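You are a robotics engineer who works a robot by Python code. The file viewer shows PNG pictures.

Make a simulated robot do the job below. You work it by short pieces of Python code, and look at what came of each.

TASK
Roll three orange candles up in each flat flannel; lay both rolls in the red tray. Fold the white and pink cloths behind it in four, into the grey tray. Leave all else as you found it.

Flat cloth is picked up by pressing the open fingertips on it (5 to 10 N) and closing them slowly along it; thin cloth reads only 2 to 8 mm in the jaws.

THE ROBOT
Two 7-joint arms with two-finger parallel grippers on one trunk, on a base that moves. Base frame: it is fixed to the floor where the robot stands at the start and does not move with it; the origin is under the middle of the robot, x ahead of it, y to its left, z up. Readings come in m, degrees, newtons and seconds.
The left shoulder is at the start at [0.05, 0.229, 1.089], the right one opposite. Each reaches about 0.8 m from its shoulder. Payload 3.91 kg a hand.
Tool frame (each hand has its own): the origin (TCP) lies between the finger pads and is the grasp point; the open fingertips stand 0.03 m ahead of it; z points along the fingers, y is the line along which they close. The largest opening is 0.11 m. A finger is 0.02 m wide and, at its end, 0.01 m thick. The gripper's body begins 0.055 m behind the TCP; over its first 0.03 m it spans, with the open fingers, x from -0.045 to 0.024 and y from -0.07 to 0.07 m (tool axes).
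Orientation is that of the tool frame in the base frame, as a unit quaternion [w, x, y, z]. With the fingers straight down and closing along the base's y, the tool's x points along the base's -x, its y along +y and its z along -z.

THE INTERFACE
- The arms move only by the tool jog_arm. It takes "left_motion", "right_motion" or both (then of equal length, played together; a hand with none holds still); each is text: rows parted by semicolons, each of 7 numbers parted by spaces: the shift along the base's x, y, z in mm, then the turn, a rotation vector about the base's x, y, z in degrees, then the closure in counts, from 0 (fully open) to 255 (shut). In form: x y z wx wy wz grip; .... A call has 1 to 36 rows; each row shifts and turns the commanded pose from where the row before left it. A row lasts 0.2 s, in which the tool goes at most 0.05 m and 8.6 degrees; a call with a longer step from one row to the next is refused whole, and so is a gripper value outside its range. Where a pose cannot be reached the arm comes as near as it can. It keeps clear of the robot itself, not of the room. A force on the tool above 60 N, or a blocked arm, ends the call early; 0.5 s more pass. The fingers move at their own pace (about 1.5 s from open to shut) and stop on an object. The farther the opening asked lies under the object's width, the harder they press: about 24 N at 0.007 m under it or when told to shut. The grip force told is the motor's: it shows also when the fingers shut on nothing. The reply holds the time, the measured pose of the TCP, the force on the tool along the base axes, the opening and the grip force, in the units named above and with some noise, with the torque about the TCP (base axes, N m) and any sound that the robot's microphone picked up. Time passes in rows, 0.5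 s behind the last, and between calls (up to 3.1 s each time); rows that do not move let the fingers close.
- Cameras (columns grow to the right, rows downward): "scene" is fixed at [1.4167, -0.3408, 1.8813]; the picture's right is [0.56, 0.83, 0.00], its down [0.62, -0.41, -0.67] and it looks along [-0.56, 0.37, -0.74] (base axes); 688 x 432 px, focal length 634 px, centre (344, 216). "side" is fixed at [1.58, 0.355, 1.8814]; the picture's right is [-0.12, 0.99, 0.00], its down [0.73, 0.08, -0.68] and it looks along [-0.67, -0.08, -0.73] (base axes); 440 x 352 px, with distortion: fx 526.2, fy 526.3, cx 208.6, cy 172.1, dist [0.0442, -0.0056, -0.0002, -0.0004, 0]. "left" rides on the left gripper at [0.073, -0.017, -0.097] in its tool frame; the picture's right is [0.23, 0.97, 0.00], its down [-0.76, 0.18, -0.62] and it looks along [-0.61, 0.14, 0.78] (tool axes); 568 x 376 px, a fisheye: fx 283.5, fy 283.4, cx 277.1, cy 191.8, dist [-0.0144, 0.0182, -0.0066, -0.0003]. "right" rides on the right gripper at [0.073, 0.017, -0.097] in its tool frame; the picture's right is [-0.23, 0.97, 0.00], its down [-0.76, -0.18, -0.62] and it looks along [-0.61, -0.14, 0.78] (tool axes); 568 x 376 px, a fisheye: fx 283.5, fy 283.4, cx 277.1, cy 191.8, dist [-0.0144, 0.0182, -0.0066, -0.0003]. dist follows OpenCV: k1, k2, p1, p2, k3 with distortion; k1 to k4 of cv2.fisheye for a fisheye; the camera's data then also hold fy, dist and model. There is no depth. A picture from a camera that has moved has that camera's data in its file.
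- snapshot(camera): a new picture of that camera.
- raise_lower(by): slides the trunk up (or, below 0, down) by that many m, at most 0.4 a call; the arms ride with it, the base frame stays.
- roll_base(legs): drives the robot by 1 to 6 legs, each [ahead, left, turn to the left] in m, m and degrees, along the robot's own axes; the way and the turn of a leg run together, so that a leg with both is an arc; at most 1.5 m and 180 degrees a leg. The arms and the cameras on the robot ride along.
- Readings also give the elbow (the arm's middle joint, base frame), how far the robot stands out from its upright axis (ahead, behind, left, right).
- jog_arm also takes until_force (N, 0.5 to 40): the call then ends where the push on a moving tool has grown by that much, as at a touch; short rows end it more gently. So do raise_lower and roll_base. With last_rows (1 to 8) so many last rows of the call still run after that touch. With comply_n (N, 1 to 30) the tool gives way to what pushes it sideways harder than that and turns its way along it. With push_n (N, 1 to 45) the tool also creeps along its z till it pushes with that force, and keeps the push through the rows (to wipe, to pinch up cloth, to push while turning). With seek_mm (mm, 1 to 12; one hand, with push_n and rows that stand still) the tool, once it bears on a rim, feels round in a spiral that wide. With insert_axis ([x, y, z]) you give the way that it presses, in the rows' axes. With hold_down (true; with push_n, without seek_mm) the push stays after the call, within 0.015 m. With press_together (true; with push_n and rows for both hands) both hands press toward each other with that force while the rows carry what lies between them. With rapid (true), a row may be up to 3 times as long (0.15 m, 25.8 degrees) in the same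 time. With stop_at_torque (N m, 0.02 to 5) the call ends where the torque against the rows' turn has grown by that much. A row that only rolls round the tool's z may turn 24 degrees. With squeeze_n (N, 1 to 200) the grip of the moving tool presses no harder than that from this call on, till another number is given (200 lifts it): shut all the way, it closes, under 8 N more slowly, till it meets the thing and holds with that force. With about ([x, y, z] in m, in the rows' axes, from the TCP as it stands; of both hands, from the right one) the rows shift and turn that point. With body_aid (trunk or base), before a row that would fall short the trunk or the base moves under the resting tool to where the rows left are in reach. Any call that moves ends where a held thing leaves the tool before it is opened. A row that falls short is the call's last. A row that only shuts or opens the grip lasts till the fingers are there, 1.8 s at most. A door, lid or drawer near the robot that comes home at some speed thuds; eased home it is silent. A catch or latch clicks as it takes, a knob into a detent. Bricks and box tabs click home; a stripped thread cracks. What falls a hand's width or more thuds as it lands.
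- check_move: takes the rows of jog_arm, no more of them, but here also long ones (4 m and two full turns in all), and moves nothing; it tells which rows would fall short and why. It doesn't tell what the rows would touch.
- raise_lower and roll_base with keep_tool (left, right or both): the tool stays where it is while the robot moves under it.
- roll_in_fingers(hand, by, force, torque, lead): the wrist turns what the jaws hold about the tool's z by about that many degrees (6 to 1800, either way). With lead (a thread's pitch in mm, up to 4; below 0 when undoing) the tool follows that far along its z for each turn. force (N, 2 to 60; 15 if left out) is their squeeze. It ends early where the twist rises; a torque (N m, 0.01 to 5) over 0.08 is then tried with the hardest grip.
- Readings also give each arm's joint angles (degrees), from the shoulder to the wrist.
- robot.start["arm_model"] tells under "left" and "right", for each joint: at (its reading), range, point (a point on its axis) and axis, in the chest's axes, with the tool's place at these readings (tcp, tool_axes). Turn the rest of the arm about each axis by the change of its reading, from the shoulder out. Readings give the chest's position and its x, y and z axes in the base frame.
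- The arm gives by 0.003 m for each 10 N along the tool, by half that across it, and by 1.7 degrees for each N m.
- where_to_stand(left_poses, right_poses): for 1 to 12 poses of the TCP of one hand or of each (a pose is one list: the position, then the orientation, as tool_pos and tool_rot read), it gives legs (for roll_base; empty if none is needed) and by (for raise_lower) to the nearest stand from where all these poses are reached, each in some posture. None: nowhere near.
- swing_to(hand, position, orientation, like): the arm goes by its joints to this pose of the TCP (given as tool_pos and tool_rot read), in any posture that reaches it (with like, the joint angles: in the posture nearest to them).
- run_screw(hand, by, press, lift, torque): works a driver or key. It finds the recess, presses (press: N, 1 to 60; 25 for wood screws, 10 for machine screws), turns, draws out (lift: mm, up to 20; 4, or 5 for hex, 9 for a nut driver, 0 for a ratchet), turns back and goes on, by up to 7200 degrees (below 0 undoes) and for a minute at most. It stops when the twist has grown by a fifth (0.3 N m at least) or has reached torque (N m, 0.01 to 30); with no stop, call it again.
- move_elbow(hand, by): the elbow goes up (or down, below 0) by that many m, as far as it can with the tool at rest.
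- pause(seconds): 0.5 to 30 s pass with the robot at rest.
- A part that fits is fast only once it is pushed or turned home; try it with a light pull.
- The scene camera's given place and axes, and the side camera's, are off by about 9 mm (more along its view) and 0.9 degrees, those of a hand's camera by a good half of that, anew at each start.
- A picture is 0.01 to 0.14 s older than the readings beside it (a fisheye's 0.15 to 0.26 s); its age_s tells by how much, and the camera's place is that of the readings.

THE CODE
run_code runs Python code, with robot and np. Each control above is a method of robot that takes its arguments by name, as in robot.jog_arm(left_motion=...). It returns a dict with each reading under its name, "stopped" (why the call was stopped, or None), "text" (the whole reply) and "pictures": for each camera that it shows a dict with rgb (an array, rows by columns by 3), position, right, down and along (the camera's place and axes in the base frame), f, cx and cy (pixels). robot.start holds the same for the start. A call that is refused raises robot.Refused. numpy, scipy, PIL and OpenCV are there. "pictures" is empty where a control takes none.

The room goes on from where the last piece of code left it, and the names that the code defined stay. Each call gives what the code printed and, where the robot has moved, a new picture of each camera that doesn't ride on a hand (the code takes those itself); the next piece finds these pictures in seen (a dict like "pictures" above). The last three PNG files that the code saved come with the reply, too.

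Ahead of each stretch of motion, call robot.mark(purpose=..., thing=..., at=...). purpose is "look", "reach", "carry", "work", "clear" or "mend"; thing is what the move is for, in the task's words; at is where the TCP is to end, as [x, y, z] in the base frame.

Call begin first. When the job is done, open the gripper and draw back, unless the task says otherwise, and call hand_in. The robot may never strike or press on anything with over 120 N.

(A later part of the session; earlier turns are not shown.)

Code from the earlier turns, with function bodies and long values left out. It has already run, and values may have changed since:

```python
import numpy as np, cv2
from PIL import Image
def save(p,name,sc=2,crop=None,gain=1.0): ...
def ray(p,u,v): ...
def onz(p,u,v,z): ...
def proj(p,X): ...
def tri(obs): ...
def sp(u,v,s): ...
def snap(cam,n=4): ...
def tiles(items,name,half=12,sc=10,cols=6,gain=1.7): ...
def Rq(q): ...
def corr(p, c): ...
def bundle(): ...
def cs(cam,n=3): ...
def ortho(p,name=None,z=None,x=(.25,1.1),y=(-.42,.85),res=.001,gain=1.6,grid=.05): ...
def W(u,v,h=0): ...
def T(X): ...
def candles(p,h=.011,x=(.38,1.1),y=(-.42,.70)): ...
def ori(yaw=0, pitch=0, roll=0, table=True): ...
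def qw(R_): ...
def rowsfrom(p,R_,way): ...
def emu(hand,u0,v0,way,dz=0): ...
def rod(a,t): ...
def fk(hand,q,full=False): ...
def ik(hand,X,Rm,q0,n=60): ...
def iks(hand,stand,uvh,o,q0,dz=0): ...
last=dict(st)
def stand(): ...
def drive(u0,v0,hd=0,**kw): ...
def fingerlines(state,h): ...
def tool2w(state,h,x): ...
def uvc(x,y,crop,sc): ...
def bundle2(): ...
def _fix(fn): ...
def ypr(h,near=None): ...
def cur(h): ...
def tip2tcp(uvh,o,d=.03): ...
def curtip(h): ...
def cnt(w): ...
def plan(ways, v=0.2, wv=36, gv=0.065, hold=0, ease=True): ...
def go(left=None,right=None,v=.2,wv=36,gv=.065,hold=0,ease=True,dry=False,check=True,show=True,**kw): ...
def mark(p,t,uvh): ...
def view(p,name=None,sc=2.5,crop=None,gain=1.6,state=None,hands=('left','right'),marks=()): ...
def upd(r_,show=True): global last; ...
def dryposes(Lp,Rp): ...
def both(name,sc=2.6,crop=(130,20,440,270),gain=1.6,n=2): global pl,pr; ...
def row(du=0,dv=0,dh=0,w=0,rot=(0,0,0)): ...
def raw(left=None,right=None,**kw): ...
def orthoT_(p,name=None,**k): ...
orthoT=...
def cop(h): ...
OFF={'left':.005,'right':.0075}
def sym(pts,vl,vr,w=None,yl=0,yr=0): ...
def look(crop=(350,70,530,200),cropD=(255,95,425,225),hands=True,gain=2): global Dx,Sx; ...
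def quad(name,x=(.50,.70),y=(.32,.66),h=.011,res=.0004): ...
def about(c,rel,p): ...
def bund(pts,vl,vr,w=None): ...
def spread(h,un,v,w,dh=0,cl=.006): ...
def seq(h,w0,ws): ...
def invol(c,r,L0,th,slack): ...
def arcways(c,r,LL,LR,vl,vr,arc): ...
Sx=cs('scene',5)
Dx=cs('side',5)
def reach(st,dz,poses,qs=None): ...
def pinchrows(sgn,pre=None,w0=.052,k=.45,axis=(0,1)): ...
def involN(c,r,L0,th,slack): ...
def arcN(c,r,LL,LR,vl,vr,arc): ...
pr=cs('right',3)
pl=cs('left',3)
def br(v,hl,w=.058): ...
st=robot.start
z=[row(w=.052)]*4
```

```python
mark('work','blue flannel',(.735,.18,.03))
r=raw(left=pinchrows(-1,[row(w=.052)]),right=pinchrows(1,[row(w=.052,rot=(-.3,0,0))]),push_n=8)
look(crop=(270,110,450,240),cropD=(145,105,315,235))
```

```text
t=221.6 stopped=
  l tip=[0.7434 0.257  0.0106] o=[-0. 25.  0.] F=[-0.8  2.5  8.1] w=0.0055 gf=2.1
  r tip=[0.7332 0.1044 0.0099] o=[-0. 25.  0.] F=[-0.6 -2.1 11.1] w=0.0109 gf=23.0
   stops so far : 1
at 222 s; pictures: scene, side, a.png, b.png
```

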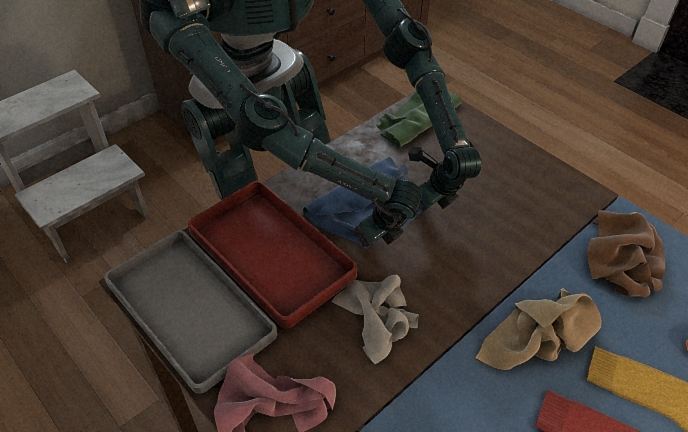

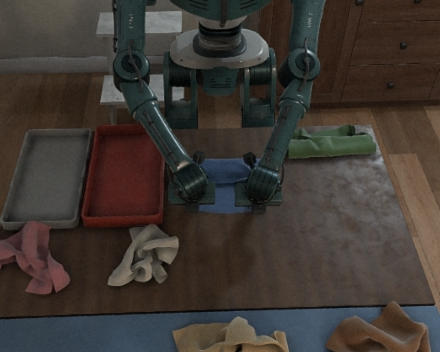

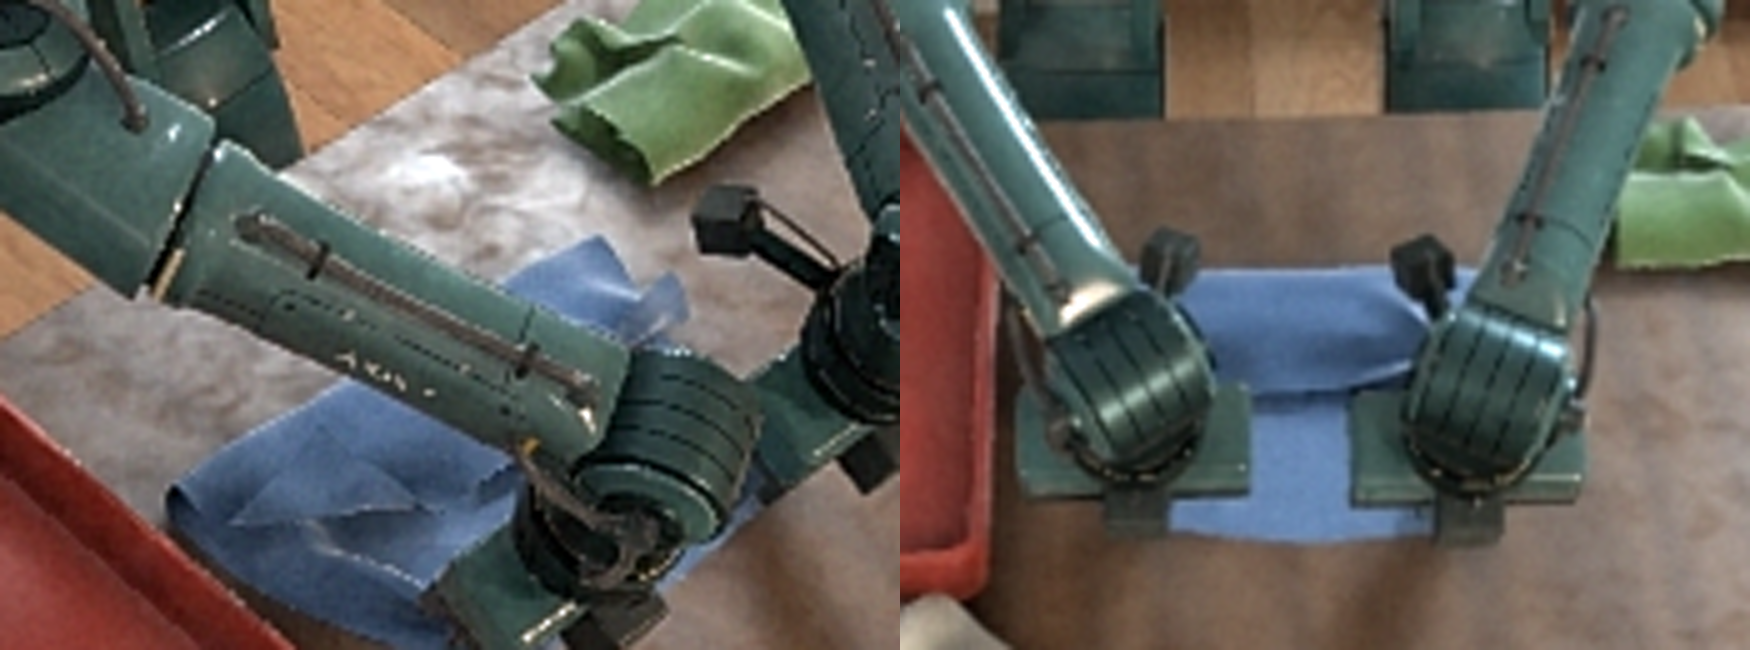

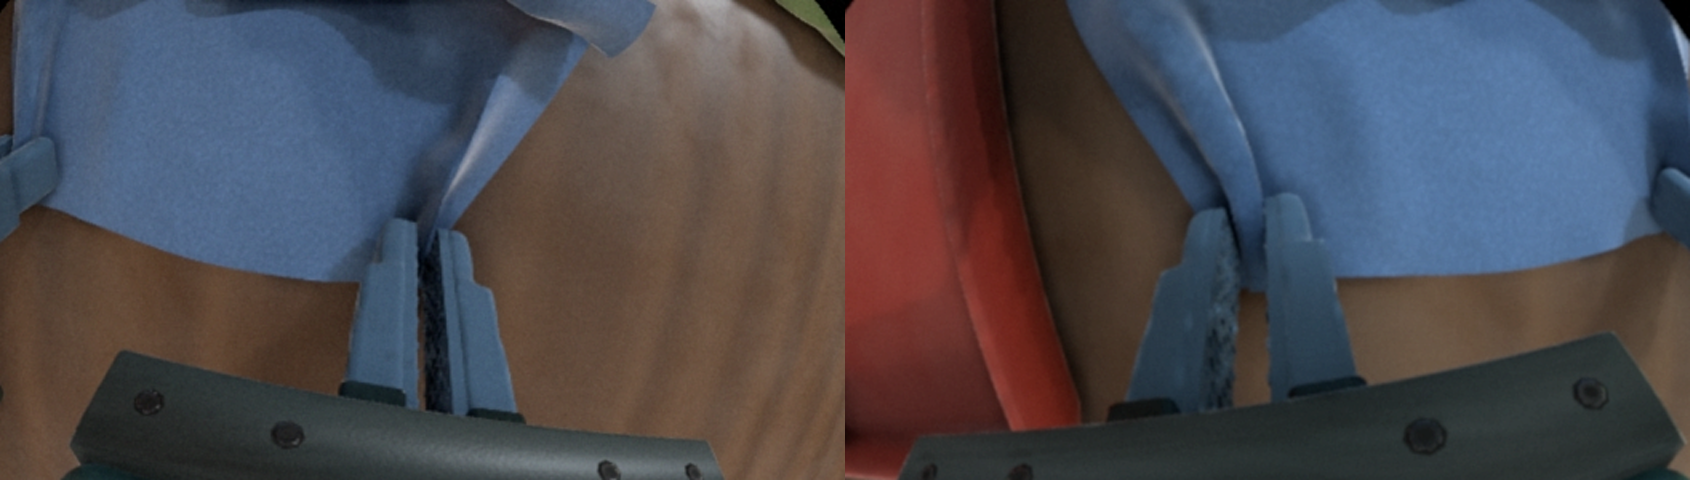

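```python
def arcF(hd,arc):
    return {h:[((invol(c,r_,L0,th,s)[0],v,invol(c,r_,L0,th,s)[1]+OFF[h]),(0,p,0),0) for th,s,p in arc] for h,(c,r_,L0,v) in hd.items()}
hd={'left':((.628,.012),.014,.115,.2555),'right':((.621,.011),.013,.112,.1055)}
d=arcF(hd,[(14,.002,19),(40,.007,-3),(65,.008,-22),(90,.010,-33),(115,.012,-38),(140,.014,-38),(160,.010,-38)])
for h in d: d[h]=[((curtip(h)[0],curtip(h)[1],curtip(h)[2]+.0005),None,0)]+d[h]
print([np.round(x[0],3) for x in d['left']])
mark('work','blue flannel',(.57,.18,.05))
go(**d,v=[.003]+[.09]*7,wv=32)
look(crop=(270,110,450,240),cropD=(145,105,315,235))
```

```text
[array([0.743, 0.257, 0.011]), array([0.738, 0.256, 0.03 ]), array([0.712, 0.256, 0.069]), array([0.679, 0.256, 0.094]), array([0.642, 0.256, 0.1  ]), array([0.609, 0.256, 0.091]), array([0.586, 0.256, 0.071]), array([0.571, 0.256, 0.053])]
t=225.6 stopped=
  l tip=[0.5704 0.2549 0.0483] o=[ -0. -38.   0.] F=[0.3 0.2 0.3] w=0.0021 gf=24.0
  r tip=[0.5623 0.1066 0.049 ] o=[ -0. -38.  -0.] F=[0.2 0.7 0.2] w=0.0109 gf=22.8
   stops so far : 1
at 226 s; pictures: scene, side, a.png, b.png
```

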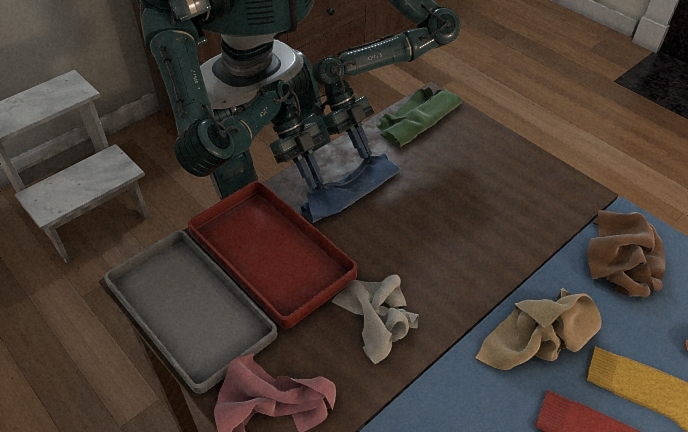

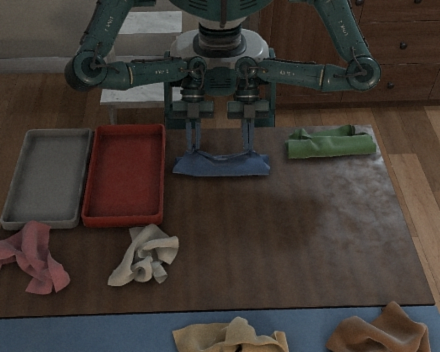

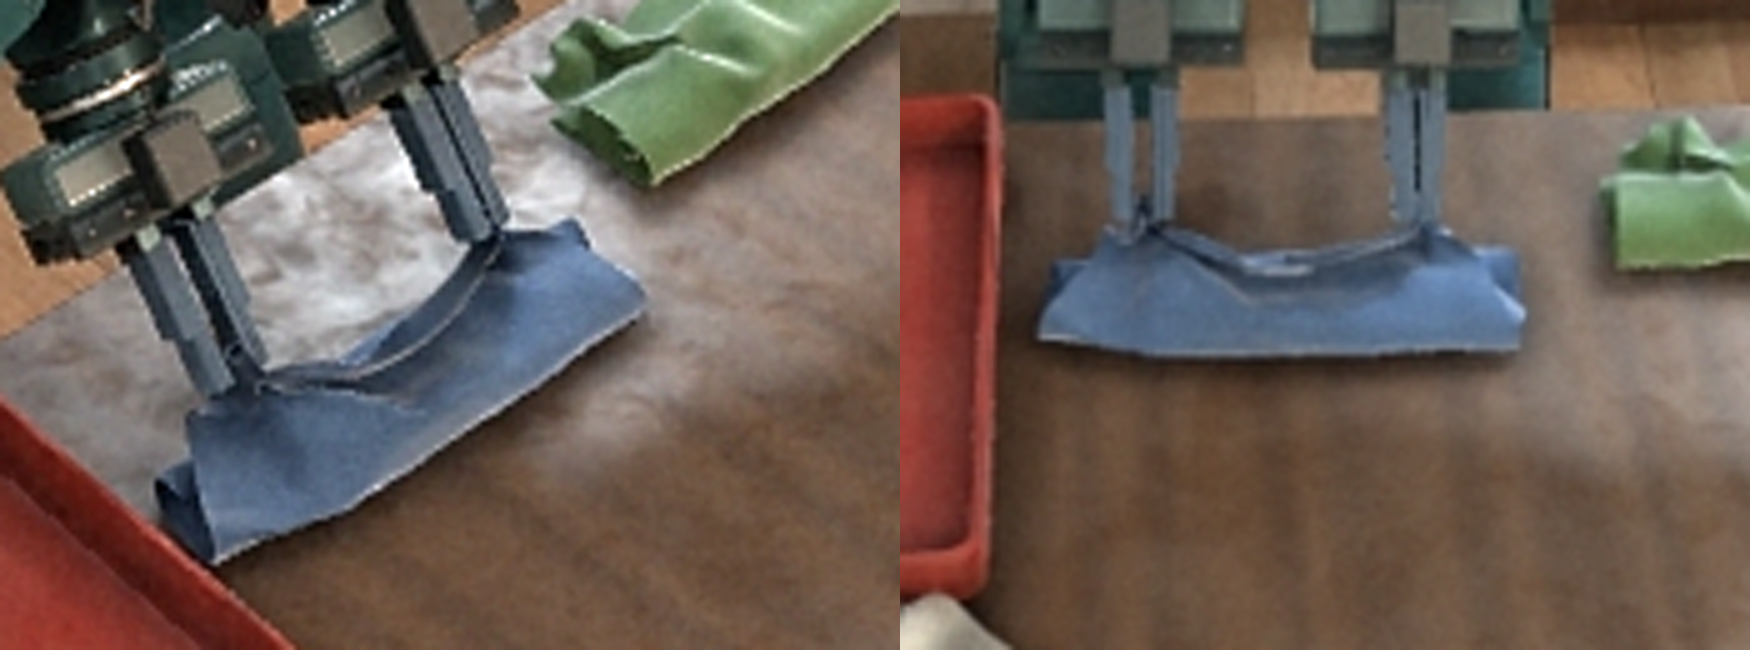

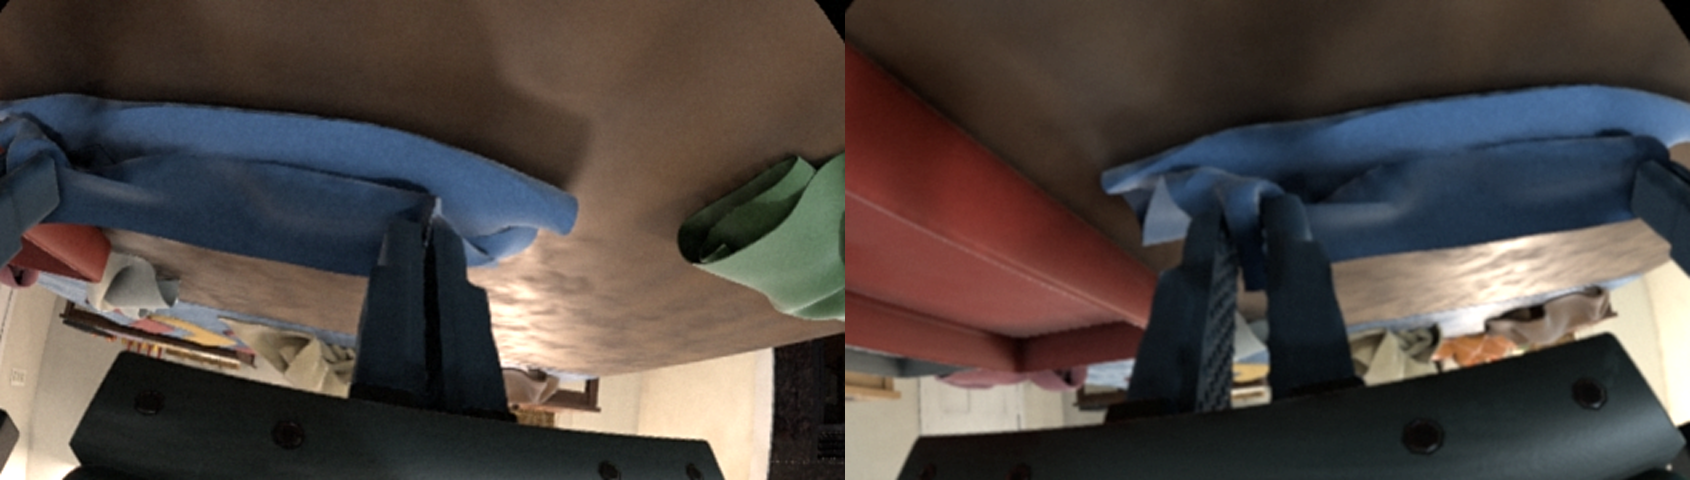

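```python
mark('work','blue flannel',(.538,.18,.022))
go(left=[((.551,.258,.038),(0,-38,0),0),((.540,.259,.022),(0,-36,0),0)],right=[((.545,.103,.039),(0,-38,0),0),((.535,.102,.024),(0,-36,0),0)],v=.05)
look(crop=(270,110,450,240),cropD=(145,105,315,235))
ims=[orthoT(p,h=.012,x=(.50,.68),y=(.02,.36),res=.00045,grid=.02,gain=2) for p in (Dx,Sx)]
Image.fromarray(np.hstack(ims)).save('c.png')
```

```text
t=227.6 stopped=
  l tip=[0.5398 0.2592 0.0222] o=[  0. -36.  -0.] F=[0.2 0.3 0.8] w=0.0021 gf=23.8
  r tip=[0.5362 0.1015 0.0237] o=[  0. -36.   0.] F=[-0.1  0.5  0.4] w=0.0109 gf=21.8
   stops so far : 1
at 228 s; pictures: scene, side, a.png, b.png, c.png
```

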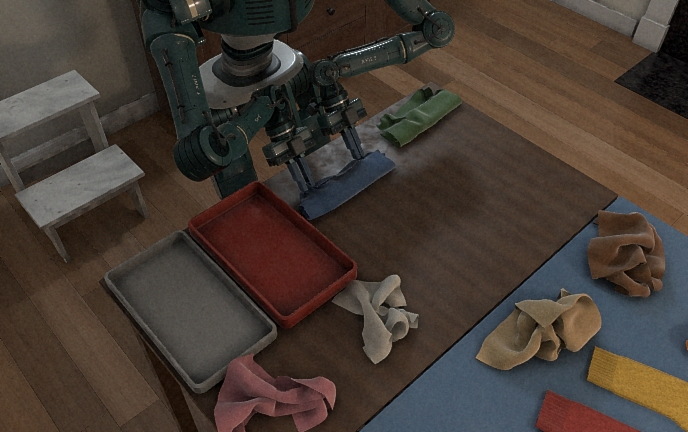

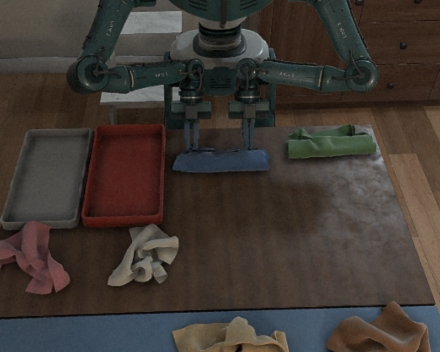

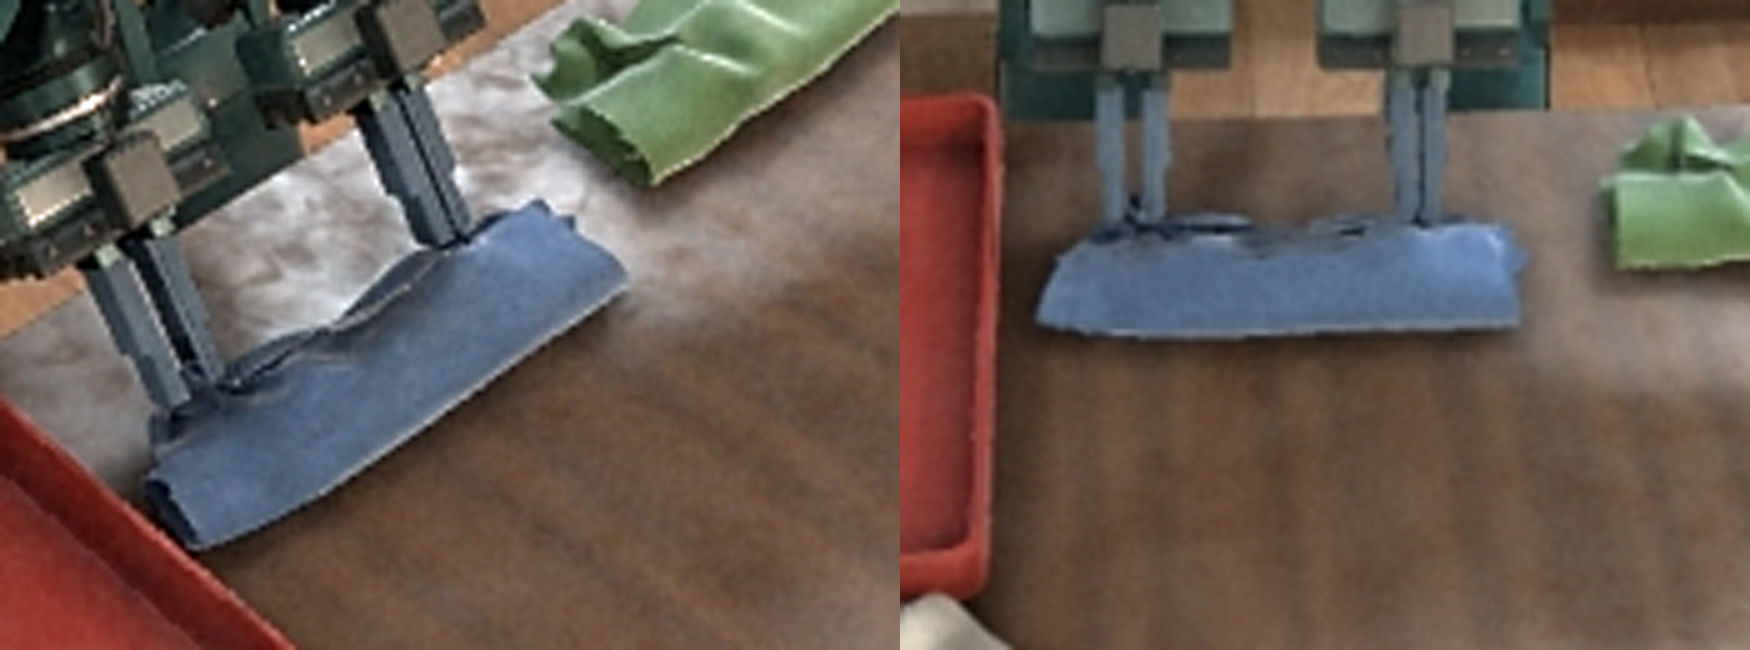

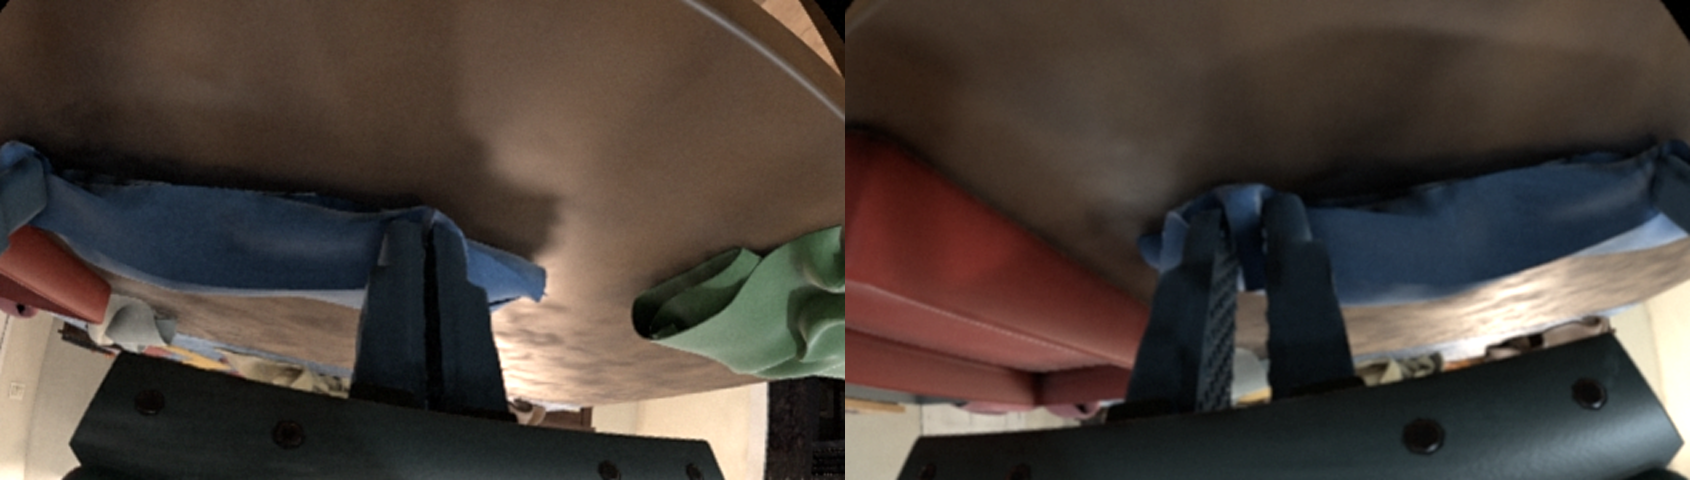

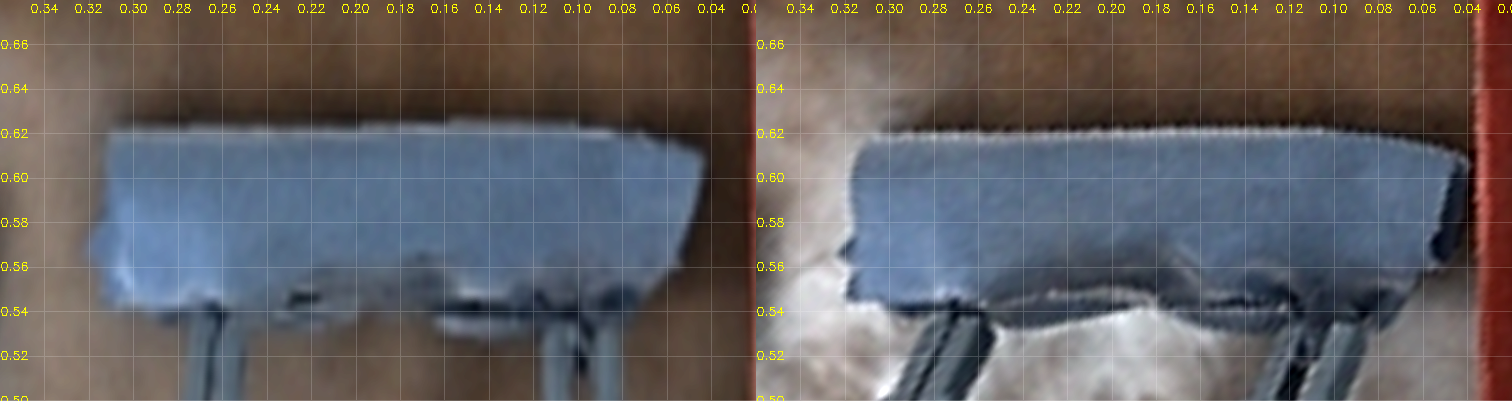

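```python
mark('clear','blue flannel',(.505,.18,.07))
go(left=[((.533,.260,.018),(0,-34,0),0),((.533,.268,.018),(0,-34,0),.018),((.530,.282,.019),(0,-32,0),.046),((.508,.286,.024),(0,-22,0),.055),((.502,.30,.07),(-8,-12,0),.07)],
   right=[((.528,.101,.020),(0,-34,0),0),((.528,.095,.020),(0,-34,0),.022),((.525,.083,.021),(0,-32,0),.046),((.504,.083,.026),(0,-22,0),.055),((.50,.092,.072),(8,-12,0),.07)],v=[.04,.04,.05,.07,.1],gv=.055,wv=30)
look(crop=(270,110,450,240),cropD=(145,105,315,235))
ims=[orthoT(p,h=.012,x=(.46,.66),y=(.02,.36),res=.00045,grid=.02,gain=2) for p in (Dx,Sx)]
Image.fromarray(np.hstack(ims)).save('c.png')
```

```text
t=230.3 stopped=
  l tip=[0.502  0.2993 0.0698] o=[ -8. -12.  -0.] F=[0.  0.3 0. ] w=0.0701 gf=0.0
  r tip=[0.4995 0.0915 0.0727] o=[  8. -12.   0.] F=[-0.4  0.5  0.2] w=0.0694 gf=0.1
   stops so far : 1
at 230 s; pictures: scene, side, a.png, b.png, c.png
```

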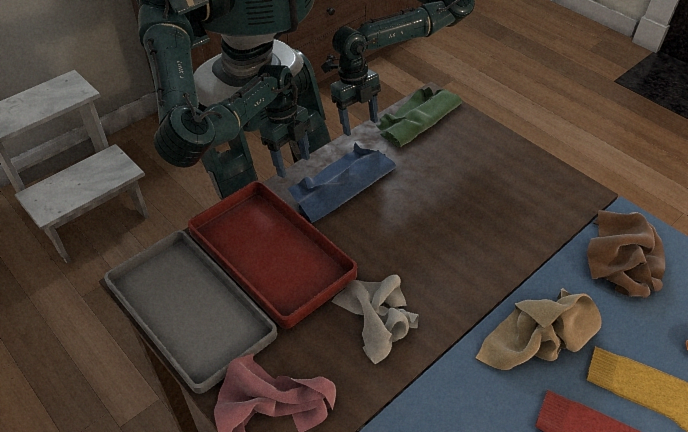

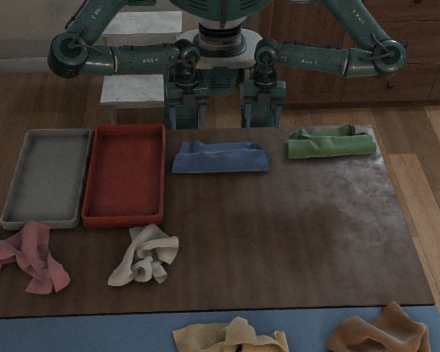

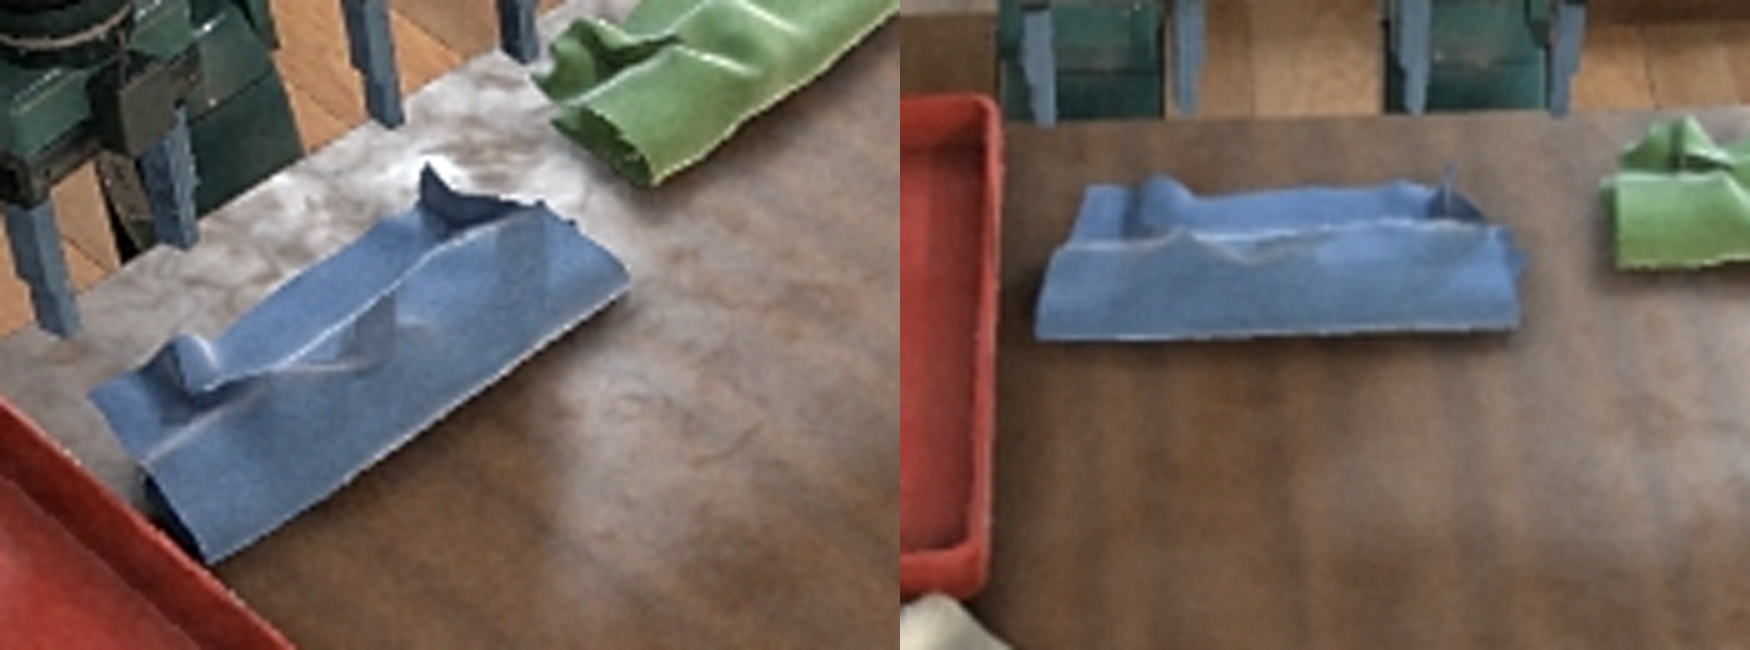

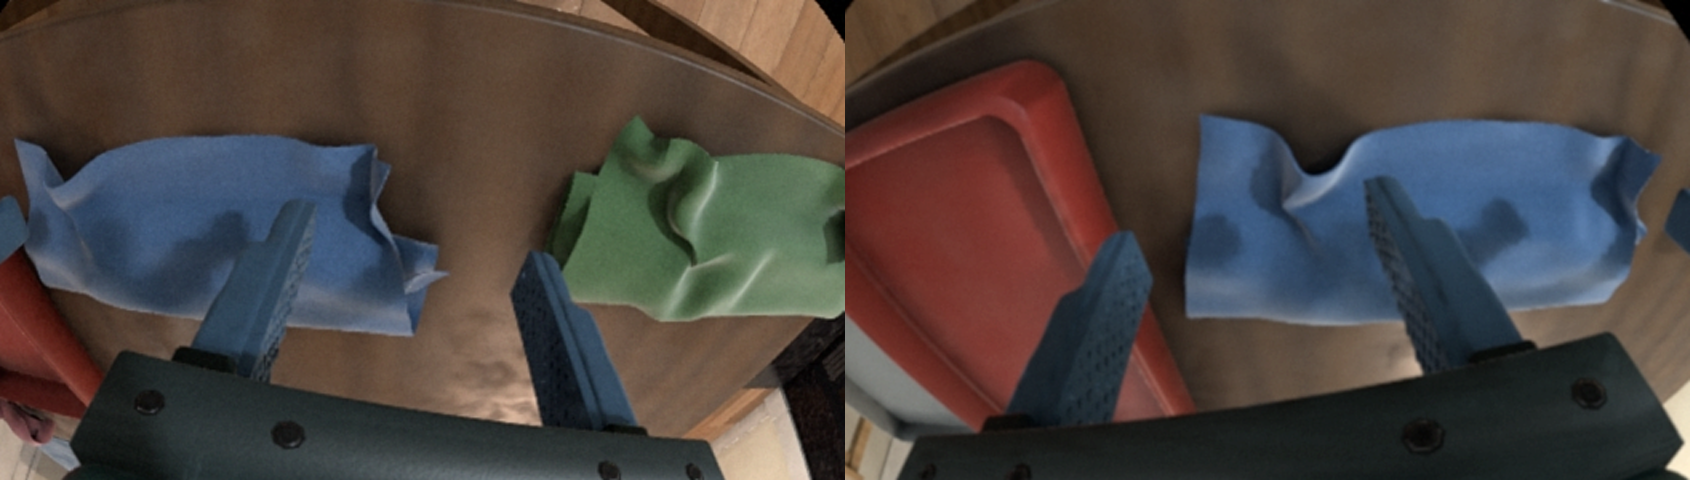

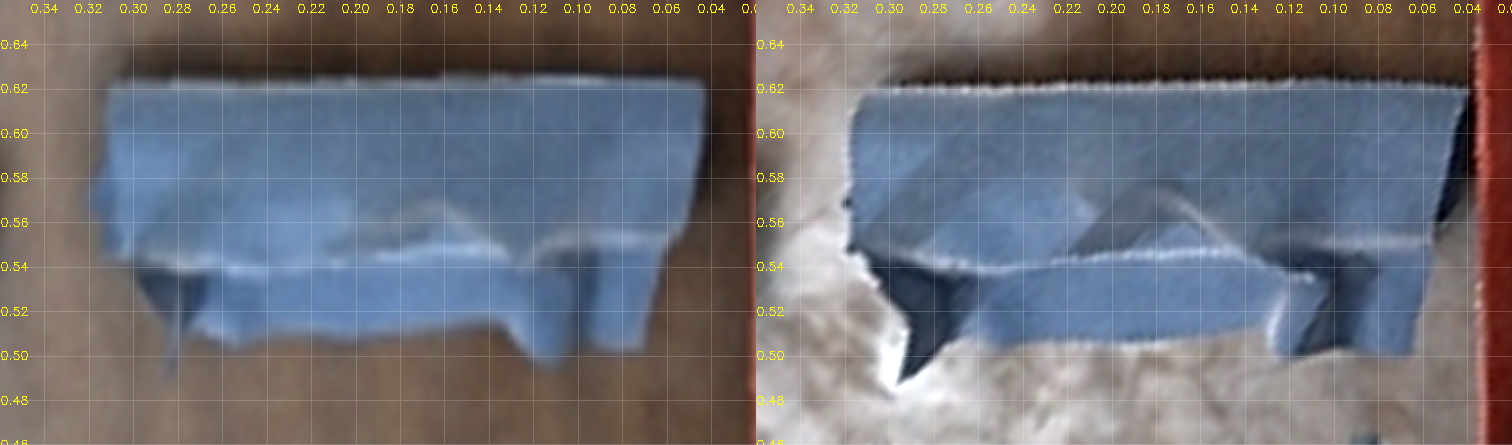

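```python
ims=[orthoT(p,h=h,x=(.43,.82),y=(-.20,.05),res=.0006,grid=.02,gain=2.2) for h in(.003,.042) for p in (Dx,Sx)]
Image.fromarray(np.hstack(ims)).save('c.png')
Lp=[((.533,.493,.06),(90,0)),((.533,.493,.009),(90,0)),((.533,.48,.11),(90,0)),((.60,.30,.12),(30,0)),((.625,-.07,.10),(0,0)),((.625,-.04,.012),(0,0))]
Rp=[((.587,.195,.06),(-90,0)),((.587,.195,.011),(-90,0)),((.587,.19,.11),(-90,0)),((.625,-.07,.11),(0,0)),((.625,-.115,.014),(0,0)),((.66,-.25,.12),(0,0))]
print(dryposes(Lp[:4]+[Lp[3]],Rp[:5]))
print(dryposes([Lp[0],Lp[2],Lp[3],Lp[3],Lp[4],Lp[5]],[Rp[0],Rp[2],Rp[3],Rp[5],Rp[5],Rp[5]]))
```

```text
every row is in reach
left hand would fall short: row 5, 6 (row 5: joint 2 at its end (1 is at the shoulder); short by 0.055 m and 5.0 degrees; no clear posture reaches the last pose from here; it does with the base 0.0 m ahead and -0.1 to the left; it does with the tool turned by [-15.0, -2.0, 0.0] degrees about the base axes; with body_aid the robot looks for a place from which the rows are in reach)
at 230 s; pictures: scene, side, c.png
```

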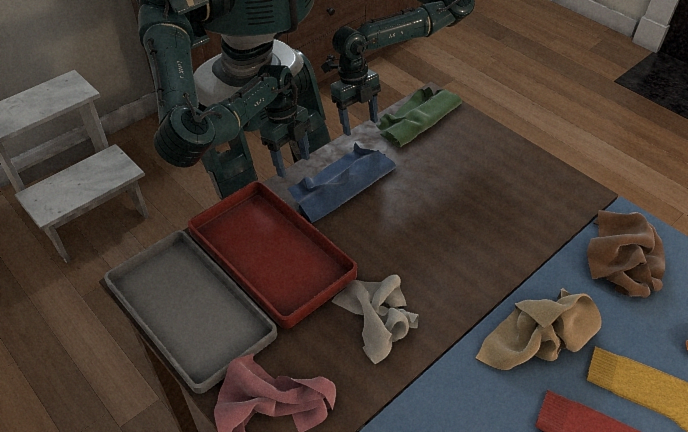

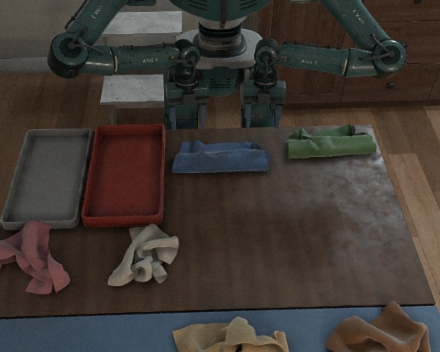

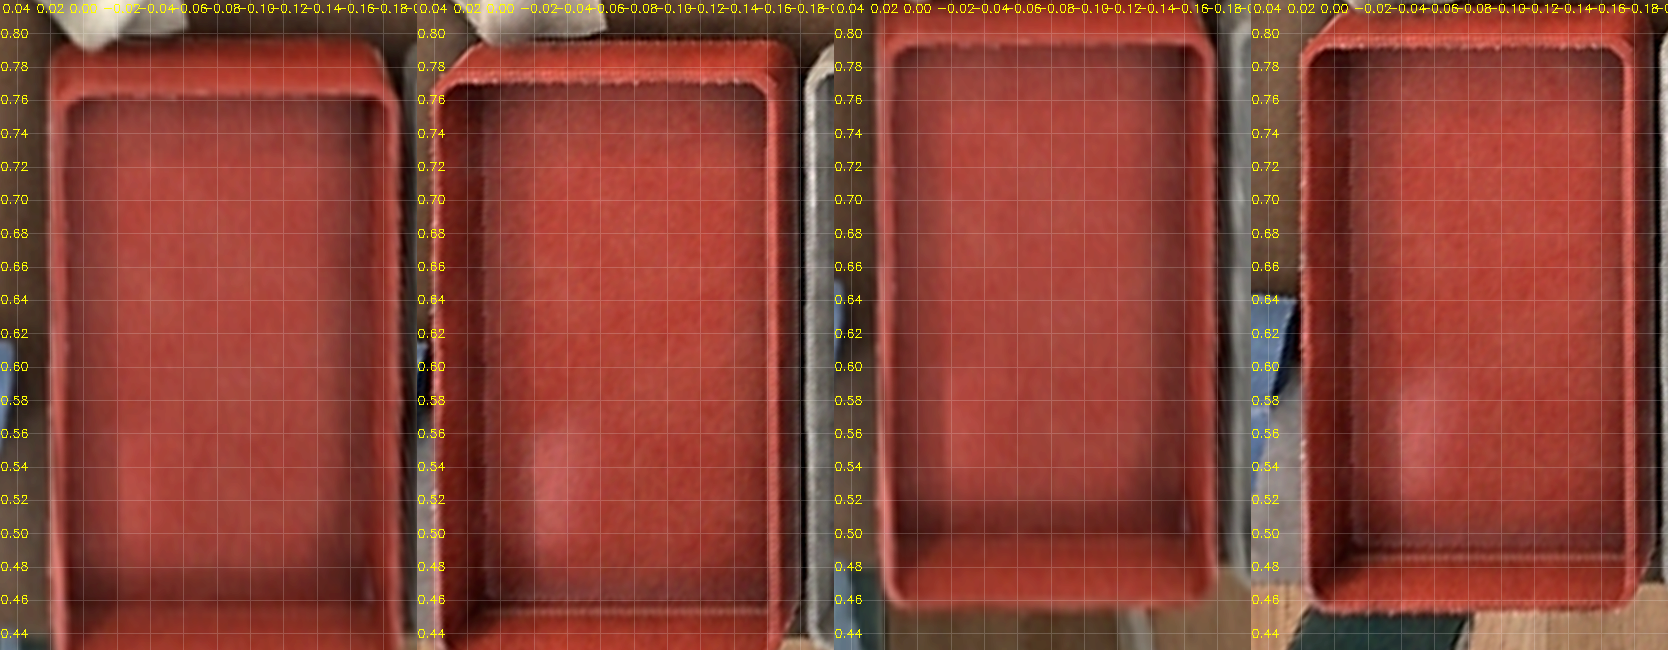

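```python
mark('reach','rolls',(.587,.195,.01))
go(left=[((.52,.42,.085),(45,-5,0),.09),((.533,.493,.052),(90,0,0),.095)],right=[((.55,.15,.085),(-42,-5,0),.09),((.587,.195,.054),(-90,0,0),.095)],v=.18,wv=40)
look(crop=(270,70,490,240),cropD=(155,95,395,215))
ims=[orthoT(p,h=.018,x=(.45,.66),y=y,res=.00045,grid=.02,gain=1.8) for p,y in ((pl,(.33,.66)),(pr,(.02,.35)))]
Image.fromarray(np.hstack([i[:460,:730] for i in ims])).save('c.png')
```

```text
t=233.6 stopped=
  l tip=[0.5329 0.4932 0.0523] o=[90.  0. -0.] F=[-0.4  0.6  0. ] w=0.0934 gf=0.0
  r tip=[0.5869 0.1961 0.0538] o=[-90.   0.   0.] F=[-0.6  0.1  0.4] w=0.0937 gf=0.0
   stops so far : 1
at 234 s; pictures: scene, side, b.png, c.png
```

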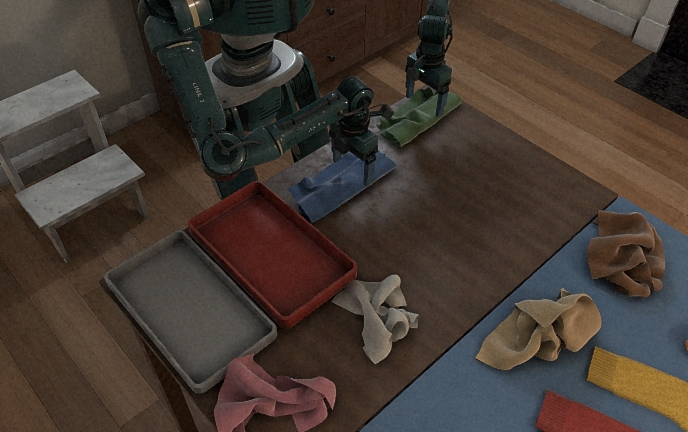

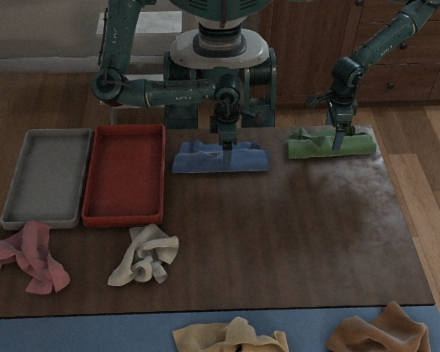

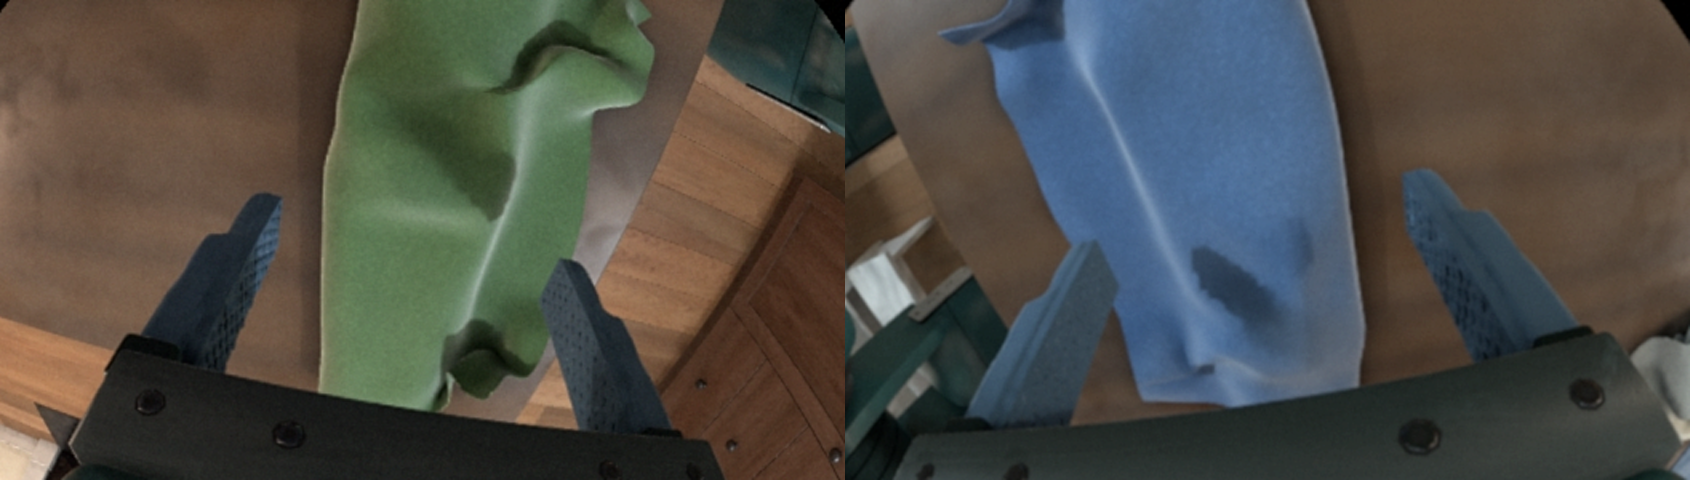

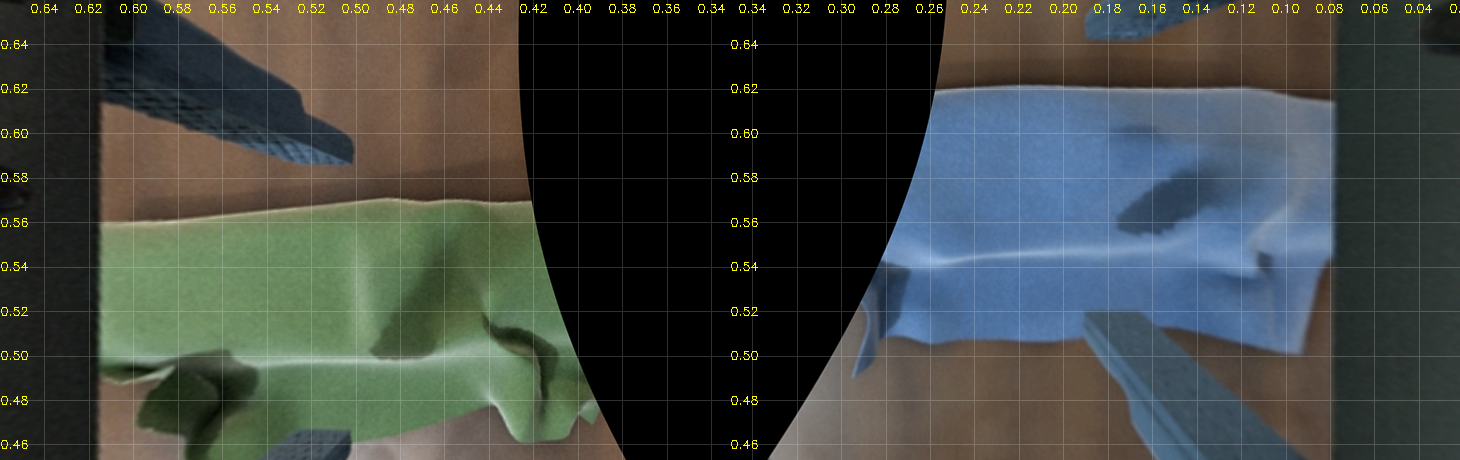

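```python
go(left=[((.533,.493,.0095),(93,0,0),.095)],right=[((.5838,.196,.0115),(-90,0,0),.095)],v=.07)
ws=[.085,.075,.068,.062,.056,.050,.044,.036,0,0,0]
raw(left=[row(w=w) for w in ws],right=[row(w=w) for w in ws],squeeze_n=12)
look(crop=(270,70,490,240),cropD=(175,95,395,215),hands=False)
both('b.png',sc=1.6,crop=(20,0,548,300))
```

```text
t=235.1 stopped=
  l tip=[0.5326 0.4923 0.0088] o=[93.  0.  0.] F=[0.1 0.3 0. ] w=0.0934 gf=0.1
  r tip=[0.584  0.1957 0.0106] o=[-90.  -0.  -0.] F=[-0.4  0.4  0.3] w=0.0937 gf=0.1
   stops so far : 1
t=242.8 stopped=stopped in row 6 (left hand): the held thing left the tool; the commanded pose is now the 
  l tip=[0.533  0.4923 0.0092] o=[93.  0.  0.] F=[ 0.3  0.5 -0.1] w=0.0477 gf=0.4
  r tip=[0.584  0.1957 0.0108] o=[-90.  -0.  -0.] F=[-0.3  0.4  0.1] w=0.0584 gf=11.3
   left_mean force : [0.05, 0.37, 0.15]
   right_mean force : [-0.45, 0.24, 0.23]
   stops so far : 1
at 243 s; pictures: scene, side, b.png
```

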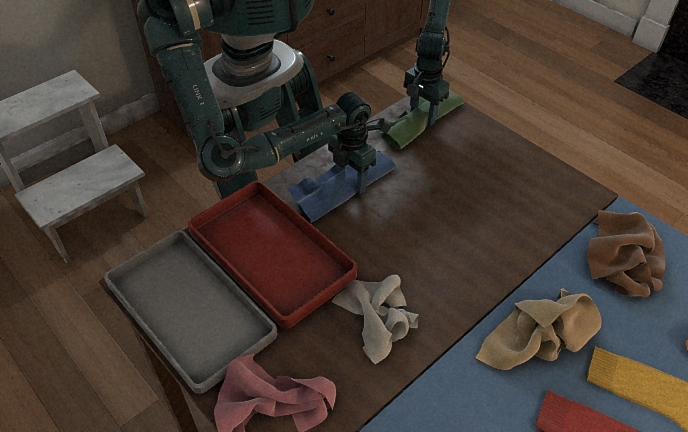

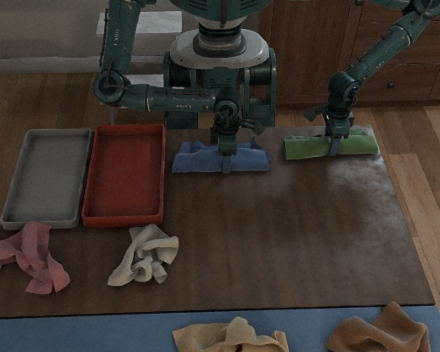

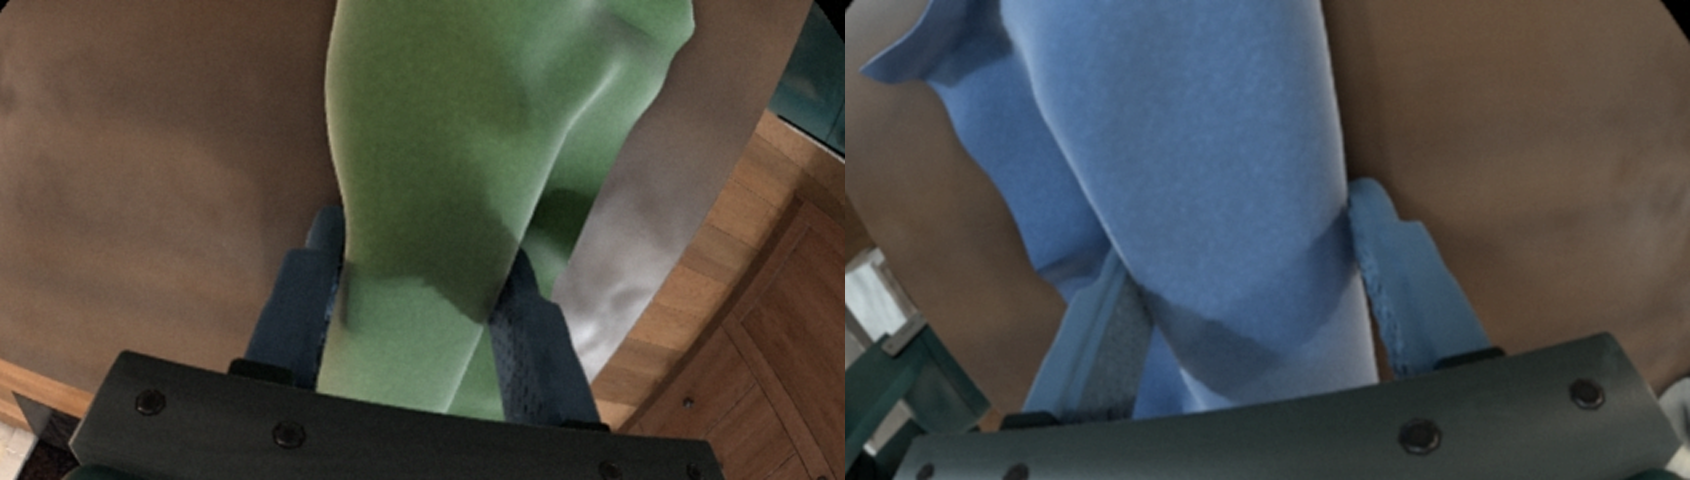

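```python
raw(left=[row(w=0),row(w=0),row(w=0)],right=[row(dh=-.0015,w=0),row(dh=-.0015,w=0),row(w=0)],squeeze_n=15)
both('b.png',sc=1.6,crop=(20,0,548,300))
```

```text
t=243.8 stopped=
  l tip=[0.533  0.492  0.0099] o=[93.  0.  0.] F=[0.  0.4 3.3] w=0.0344 gf=12.9
  r tip=[0.5841 0.1959 0.0106] o=[-90.  -0.   0.] F=[-0.7 -1.   6.6] w=0.0582 gf=13.8
   stops so far : 1
at 244 s; pictures: scene, side, b.png
```

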